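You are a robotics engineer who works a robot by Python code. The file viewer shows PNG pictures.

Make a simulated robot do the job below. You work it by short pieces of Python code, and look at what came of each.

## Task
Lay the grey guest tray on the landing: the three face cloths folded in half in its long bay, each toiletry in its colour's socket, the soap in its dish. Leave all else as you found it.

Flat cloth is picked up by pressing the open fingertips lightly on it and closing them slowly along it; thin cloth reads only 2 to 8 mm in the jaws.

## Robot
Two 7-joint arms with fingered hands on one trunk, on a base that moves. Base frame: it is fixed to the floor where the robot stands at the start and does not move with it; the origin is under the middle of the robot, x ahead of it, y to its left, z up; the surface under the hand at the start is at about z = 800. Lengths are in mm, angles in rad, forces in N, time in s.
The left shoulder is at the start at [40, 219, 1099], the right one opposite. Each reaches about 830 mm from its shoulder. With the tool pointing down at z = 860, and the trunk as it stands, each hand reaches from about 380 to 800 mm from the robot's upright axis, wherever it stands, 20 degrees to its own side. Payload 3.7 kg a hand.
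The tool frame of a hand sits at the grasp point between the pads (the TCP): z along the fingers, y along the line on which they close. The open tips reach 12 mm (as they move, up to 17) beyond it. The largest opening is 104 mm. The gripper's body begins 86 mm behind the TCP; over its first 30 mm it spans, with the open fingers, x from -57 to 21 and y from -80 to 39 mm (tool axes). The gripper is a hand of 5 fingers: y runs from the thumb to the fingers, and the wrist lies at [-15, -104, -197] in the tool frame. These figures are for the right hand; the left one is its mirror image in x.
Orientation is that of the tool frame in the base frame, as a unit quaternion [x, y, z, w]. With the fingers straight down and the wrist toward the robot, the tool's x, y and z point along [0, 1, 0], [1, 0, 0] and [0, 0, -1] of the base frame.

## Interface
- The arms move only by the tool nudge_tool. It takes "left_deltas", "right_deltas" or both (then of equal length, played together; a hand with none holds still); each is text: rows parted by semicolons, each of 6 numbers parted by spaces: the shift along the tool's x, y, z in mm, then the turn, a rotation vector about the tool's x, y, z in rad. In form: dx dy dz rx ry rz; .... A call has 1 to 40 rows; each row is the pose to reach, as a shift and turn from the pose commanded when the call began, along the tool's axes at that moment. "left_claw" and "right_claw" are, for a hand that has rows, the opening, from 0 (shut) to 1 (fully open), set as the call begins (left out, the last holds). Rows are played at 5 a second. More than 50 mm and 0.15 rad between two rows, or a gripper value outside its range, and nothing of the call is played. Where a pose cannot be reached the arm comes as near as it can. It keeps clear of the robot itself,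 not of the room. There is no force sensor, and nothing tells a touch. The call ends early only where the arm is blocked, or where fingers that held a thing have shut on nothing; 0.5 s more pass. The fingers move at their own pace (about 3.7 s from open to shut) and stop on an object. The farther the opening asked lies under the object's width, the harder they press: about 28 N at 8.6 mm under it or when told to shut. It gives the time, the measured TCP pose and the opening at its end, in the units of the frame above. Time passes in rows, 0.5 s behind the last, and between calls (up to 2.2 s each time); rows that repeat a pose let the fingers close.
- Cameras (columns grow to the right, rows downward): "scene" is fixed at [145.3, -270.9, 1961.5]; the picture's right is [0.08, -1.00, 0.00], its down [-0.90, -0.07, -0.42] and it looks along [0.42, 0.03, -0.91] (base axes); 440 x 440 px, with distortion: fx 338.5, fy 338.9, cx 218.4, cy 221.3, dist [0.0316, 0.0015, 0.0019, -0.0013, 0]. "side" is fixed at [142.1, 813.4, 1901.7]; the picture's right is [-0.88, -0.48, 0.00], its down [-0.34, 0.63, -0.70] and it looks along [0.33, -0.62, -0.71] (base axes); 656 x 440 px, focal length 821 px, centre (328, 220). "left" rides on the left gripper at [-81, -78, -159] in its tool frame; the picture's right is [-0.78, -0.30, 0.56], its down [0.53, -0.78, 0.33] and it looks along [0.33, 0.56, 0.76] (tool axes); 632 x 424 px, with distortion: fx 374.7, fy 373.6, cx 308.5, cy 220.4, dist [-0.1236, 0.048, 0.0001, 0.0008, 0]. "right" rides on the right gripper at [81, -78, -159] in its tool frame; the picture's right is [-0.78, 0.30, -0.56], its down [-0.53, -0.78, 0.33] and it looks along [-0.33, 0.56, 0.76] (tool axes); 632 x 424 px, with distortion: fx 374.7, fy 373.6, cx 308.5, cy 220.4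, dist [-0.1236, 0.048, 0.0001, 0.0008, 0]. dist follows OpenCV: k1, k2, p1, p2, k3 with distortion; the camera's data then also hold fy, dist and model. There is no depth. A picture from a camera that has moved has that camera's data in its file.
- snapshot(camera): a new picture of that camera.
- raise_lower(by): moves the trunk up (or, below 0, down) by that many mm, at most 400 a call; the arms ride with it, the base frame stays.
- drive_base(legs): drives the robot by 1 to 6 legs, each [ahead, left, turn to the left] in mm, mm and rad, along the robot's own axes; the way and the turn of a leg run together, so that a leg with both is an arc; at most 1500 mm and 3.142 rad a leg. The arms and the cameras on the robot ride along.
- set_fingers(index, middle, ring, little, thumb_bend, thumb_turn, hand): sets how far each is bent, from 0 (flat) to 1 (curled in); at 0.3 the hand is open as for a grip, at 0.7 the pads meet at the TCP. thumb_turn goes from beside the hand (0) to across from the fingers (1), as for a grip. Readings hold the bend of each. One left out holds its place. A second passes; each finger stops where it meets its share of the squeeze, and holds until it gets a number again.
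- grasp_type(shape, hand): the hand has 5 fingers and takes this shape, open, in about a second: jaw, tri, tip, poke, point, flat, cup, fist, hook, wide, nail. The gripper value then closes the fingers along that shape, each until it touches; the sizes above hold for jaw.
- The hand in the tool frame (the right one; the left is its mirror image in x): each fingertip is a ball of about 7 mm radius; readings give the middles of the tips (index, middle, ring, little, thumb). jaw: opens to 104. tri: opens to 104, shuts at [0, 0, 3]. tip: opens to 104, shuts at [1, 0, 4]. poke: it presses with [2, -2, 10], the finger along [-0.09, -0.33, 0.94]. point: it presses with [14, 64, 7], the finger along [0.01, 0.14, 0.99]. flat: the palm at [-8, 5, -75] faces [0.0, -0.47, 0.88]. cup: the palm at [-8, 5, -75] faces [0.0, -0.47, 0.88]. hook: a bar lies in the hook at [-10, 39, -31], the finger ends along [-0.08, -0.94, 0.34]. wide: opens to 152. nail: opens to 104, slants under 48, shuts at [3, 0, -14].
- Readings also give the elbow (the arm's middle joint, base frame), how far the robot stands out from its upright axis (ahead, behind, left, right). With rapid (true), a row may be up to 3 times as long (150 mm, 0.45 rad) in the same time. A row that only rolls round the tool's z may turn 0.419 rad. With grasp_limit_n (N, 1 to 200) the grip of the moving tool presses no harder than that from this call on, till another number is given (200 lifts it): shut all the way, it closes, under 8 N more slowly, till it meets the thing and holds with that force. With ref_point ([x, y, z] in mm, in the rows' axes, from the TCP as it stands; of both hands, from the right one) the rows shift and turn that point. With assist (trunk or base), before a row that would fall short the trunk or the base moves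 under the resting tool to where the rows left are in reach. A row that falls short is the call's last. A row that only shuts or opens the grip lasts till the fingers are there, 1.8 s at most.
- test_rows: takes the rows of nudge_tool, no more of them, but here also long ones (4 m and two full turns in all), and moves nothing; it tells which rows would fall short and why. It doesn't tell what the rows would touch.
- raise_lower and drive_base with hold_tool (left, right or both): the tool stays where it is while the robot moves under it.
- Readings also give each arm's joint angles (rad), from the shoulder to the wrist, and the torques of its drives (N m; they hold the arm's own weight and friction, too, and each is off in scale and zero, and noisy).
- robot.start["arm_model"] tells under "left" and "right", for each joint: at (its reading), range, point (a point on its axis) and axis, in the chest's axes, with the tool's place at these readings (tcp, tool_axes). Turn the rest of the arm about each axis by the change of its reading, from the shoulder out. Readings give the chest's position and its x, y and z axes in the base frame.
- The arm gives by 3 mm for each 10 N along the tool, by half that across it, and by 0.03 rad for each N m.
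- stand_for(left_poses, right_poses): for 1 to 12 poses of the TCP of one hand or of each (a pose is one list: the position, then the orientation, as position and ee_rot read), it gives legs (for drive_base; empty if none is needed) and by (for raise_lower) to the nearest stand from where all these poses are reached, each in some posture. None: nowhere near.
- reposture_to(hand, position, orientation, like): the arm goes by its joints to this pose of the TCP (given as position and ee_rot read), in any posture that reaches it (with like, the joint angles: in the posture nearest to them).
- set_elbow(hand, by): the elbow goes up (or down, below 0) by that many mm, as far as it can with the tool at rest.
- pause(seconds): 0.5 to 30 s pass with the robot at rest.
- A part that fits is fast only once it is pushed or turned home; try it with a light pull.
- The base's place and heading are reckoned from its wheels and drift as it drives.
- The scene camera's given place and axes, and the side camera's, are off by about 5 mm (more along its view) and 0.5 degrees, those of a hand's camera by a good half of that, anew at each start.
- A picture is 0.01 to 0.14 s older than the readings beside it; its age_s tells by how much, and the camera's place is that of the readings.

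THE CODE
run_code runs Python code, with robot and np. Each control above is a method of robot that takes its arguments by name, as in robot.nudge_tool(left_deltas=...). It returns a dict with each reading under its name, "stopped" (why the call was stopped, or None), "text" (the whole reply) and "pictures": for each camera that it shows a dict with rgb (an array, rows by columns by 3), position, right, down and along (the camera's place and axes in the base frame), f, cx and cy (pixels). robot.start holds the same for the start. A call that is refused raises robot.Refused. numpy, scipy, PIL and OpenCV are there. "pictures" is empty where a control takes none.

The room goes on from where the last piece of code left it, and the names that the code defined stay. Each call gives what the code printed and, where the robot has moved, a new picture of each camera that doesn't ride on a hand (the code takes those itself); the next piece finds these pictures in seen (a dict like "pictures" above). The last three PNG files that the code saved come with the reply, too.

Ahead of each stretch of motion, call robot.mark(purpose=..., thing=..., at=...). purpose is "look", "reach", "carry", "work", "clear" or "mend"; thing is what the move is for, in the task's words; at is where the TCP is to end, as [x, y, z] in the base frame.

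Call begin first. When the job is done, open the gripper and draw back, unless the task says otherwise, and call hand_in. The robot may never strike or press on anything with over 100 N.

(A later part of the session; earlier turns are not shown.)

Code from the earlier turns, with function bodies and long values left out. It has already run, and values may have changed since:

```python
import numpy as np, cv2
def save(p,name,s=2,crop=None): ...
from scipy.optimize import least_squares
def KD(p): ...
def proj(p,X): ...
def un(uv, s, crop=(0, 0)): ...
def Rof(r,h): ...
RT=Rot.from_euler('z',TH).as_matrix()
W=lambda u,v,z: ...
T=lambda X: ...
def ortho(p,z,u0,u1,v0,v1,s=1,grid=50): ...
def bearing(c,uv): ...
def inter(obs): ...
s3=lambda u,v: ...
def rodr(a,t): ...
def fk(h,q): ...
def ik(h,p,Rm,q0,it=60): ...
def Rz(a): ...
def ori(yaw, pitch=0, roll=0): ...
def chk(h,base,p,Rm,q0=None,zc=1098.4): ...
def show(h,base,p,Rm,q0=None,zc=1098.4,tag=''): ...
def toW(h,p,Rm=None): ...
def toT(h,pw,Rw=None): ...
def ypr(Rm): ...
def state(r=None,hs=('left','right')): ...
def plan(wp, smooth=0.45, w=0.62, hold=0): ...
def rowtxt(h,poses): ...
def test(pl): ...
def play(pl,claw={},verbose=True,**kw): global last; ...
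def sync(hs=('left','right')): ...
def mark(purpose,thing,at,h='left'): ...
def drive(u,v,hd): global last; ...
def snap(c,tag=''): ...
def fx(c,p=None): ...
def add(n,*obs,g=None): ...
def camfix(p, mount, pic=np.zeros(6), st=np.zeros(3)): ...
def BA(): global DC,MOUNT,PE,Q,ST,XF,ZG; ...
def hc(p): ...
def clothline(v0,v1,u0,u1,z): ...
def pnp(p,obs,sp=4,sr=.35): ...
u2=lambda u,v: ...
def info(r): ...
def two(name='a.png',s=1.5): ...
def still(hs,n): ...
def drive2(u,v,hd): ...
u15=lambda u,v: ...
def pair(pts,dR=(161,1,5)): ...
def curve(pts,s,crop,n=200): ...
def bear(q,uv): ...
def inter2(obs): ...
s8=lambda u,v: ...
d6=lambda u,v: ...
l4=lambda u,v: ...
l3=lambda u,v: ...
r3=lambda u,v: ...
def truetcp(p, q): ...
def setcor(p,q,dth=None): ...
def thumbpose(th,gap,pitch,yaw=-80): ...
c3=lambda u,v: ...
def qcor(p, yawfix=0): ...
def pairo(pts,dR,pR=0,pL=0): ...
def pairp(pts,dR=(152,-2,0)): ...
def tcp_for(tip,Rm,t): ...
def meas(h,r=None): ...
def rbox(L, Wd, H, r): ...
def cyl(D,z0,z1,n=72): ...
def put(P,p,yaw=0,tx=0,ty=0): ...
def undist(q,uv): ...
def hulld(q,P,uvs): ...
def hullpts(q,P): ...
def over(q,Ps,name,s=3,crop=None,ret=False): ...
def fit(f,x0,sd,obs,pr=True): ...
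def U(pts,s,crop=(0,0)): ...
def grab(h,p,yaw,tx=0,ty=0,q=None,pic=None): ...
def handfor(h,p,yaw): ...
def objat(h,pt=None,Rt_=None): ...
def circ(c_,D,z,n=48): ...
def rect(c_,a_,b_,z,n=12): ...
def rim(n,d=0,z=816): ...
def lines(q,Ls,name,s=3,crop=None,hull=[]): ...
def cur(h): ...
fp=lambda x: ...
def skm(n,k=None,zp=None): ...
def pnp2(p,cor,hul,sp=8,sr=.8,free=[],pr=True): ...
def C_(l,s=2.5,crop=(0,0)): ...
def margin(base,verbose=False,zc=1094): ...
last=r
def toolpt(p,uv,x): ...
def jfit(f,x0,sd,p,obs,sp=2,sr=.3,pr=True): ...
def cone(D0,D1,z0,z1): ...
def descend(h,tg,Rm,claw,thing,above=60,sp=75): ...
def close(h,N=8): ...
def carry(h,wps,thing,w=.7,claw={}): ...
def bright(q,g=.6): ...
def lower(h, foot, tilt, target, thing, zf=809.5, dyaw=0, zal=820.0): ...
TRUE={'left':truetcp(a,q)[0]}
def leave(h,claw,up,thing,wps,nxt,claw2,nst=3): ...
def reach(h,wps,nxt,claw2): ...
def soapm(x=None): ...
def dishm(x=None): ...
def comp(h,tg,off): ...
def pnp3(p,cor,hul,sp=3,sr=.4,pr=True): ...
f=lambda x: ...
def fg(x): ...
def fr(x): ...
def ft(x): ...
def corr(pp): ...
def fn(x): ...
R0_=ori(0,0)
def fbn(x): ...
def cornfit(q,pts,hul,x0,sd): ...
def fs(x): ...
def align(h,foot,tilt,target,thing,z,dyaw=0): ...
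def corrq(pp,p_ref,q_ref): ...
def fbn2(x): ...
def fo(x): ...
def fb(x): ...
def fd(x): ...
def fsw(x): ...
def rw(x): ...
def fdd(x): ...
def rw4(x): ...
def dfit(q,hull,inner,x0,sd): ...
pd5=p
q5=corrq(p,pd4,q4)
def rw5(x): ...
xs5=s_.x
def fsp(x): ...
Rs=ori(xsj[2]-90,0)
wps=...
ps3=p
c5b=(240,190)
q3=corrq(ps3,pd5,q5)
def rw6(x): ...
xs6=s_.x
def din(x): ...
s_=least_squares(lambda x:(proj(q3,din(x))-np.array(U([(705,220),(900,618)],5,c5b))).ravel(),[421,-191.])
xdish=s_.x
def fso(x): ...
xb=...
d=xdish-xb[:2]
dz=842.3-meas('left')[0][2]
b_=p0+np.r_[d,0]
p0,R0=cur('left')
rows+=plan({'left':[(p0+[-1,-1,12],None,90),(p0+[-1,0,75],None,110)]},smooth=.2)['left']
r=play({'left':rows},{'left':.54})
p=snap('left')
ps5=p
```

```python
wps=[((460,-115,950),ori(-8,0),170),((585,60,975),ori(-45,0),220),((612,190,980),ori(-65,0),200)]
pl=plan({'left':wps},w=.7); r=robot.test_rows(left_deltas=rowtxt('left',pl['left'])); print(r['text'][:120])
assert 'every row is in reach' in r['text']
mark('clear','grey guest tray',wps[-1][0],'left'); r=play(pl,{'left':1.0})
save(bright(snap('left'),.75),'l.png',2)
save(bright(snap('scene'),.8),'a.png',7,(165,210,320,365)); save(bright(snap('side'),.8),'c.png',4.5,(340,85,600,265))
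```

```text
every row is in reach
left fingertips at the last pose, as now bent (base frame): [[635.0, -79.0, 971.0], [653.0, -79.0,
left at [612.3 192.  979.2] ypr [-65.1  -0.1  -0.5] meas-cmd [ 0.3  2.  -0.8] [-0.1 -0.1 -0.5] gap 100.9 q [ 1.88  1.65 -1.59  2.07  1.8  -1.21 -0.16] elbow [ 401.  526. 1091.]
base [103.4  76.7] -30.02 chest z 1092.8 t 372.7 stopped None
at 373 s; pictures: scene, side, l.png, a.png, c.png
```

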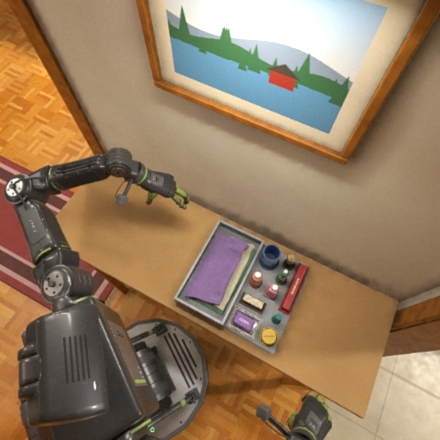

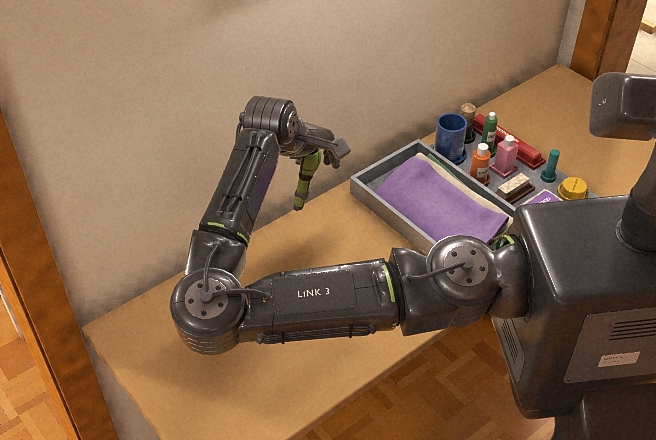

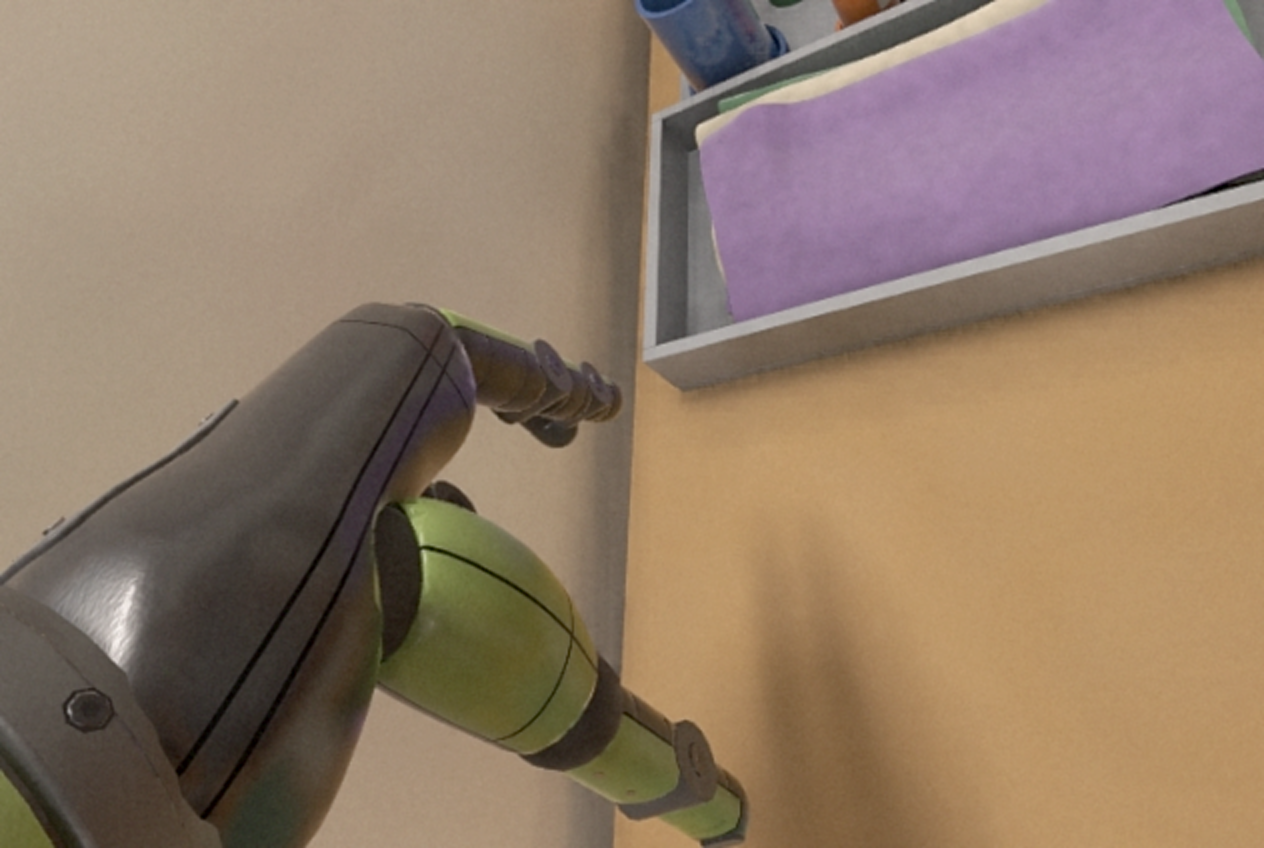

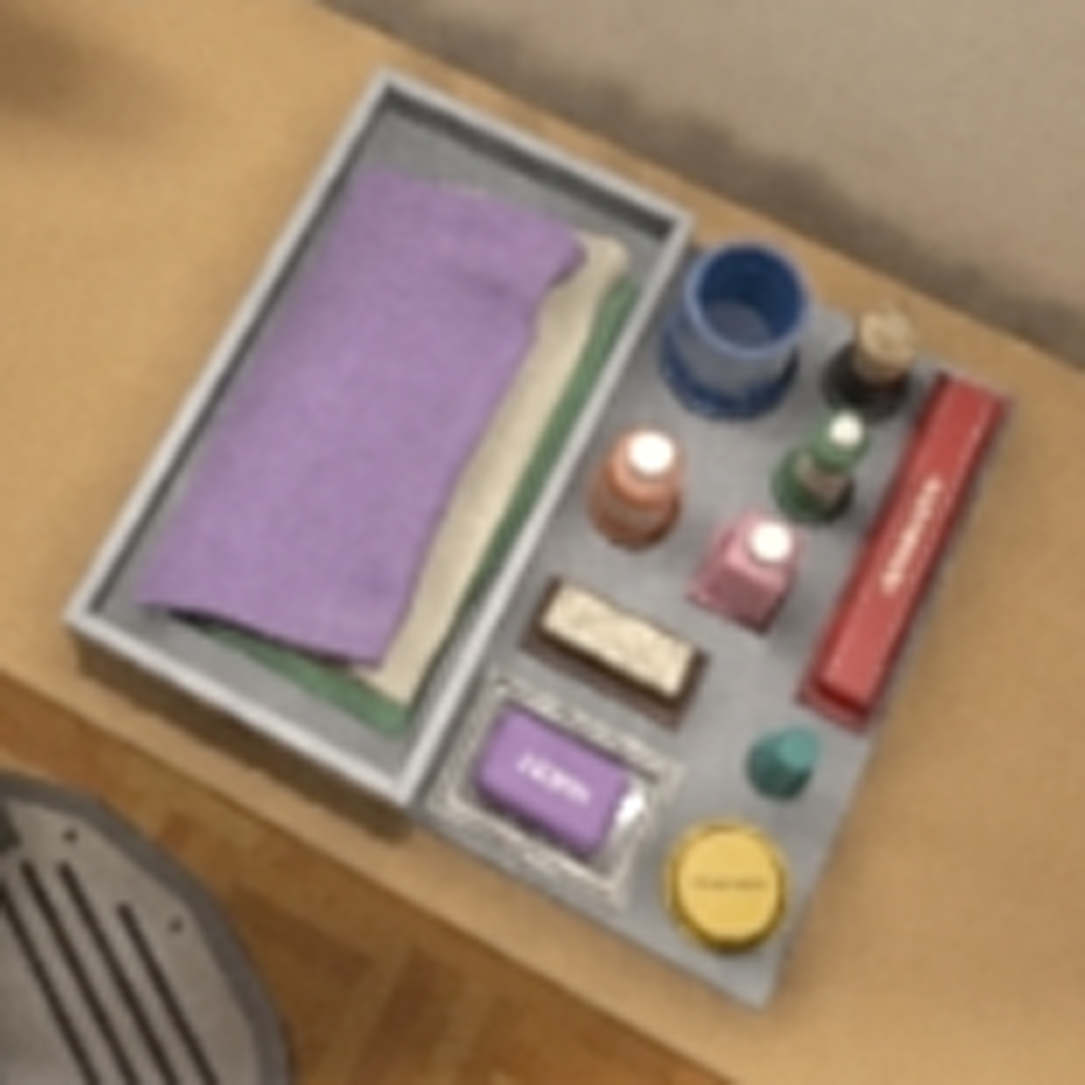

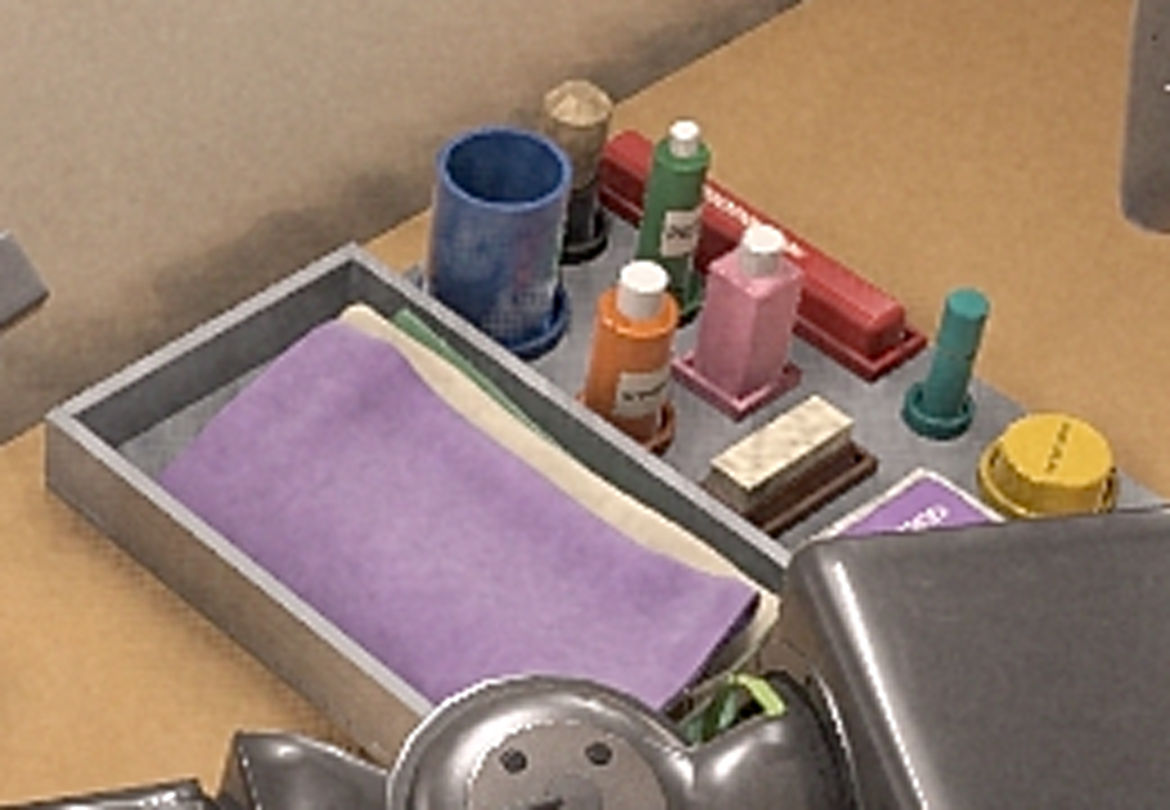

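```python
c6=(290,220); q7=corrq(ps5,pd5,q5)
def rw7(x):
    def cr_(sx,sy,d=0): return put(np.array([[sx*(x[3]/2-d),sy*(x[4]/2-d),0]]),(x[0],x[1],816),x[2])[0]@RT.T
    return np.r_[(x-xs5)/np.array([3,3,1,1,1]),*[(proj(q7,cr_(*s_))-uv)/.7 for s_,uv in [((1,-1),un((697,93),5,c6)),((-1,-1),un((952,525),5,c6)),((1,1),un((168,411),5,c6)),((-1,1),un((330,838),5,c6))]]]
s_=least_squares(rw7,xs5); x7=s_.x; print('socket',x7.round(1))
def din(x): return put(np.array([[-40.4,-26.4,17.5],[-40.4,26.4,17.5],[40.4,-26.4,17.5],[40.4,26.4,17.5]]),x[:3],x[3],x[4],x[5])@RT.T
s_=least_squares(lambda x:np.r_[(proj(q7,din(x))-np.array(U([(660,162),(843,497),(208,430),(335,760)],5,c6))).ravel(),x[4:]/5],[421,-191.,808,90,0,0]); print('dish',s_.x.round(1),s_.fun.round(1))
xso=fit(fso,[421,-191,812,90,0,0],np.array([4,4,5,3,3,3]),[(q7,0,U([(228,450),(245,420),(400,330),(565,238),(610,248),(655,290),(745,460),(735,510),(580,595),(410,675),(360,678),(262,560)],5,c6))])
a=robot.start['pictures']['scene']['rgb']; b=snap('scene')['rgb']; save(np.hstack([a,b]),'a.png',1.6)
print(last['right_finger_gap'],last['left_finger_gap'])
```

```text
socket [ 420.6 -192.     0.3   71.8  101.1]
dish [ 418.  -193.9  812.2   90.1   -0.6    0.5] [-0.4  0.1  0.5  0.1  0.2  0.1 -0.3 -0.3 -0.1  0.1]
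fit [ 419.1 -190.5  814.8   89.3   -0.     1.1] sd [0.6 0.7 1.4 0.7 2.  2.5] res [ 0.   0.   0.3  0.2 -0.  -0.4  0.   0.2  0.8  0.1 -0.5 -0.1]
46.0 100.9
at 373 s; pictures: a.png
```

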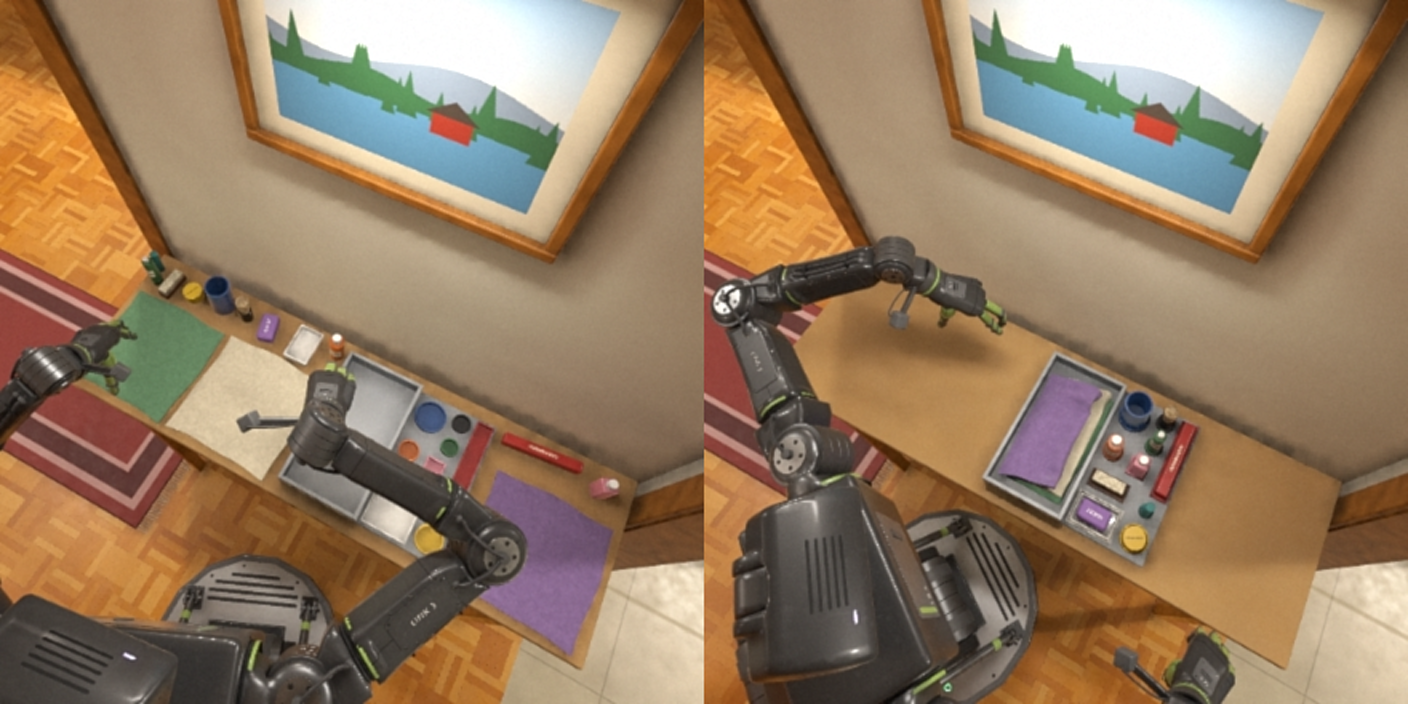

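Request:
hand_in()

```text
Handed in.
```

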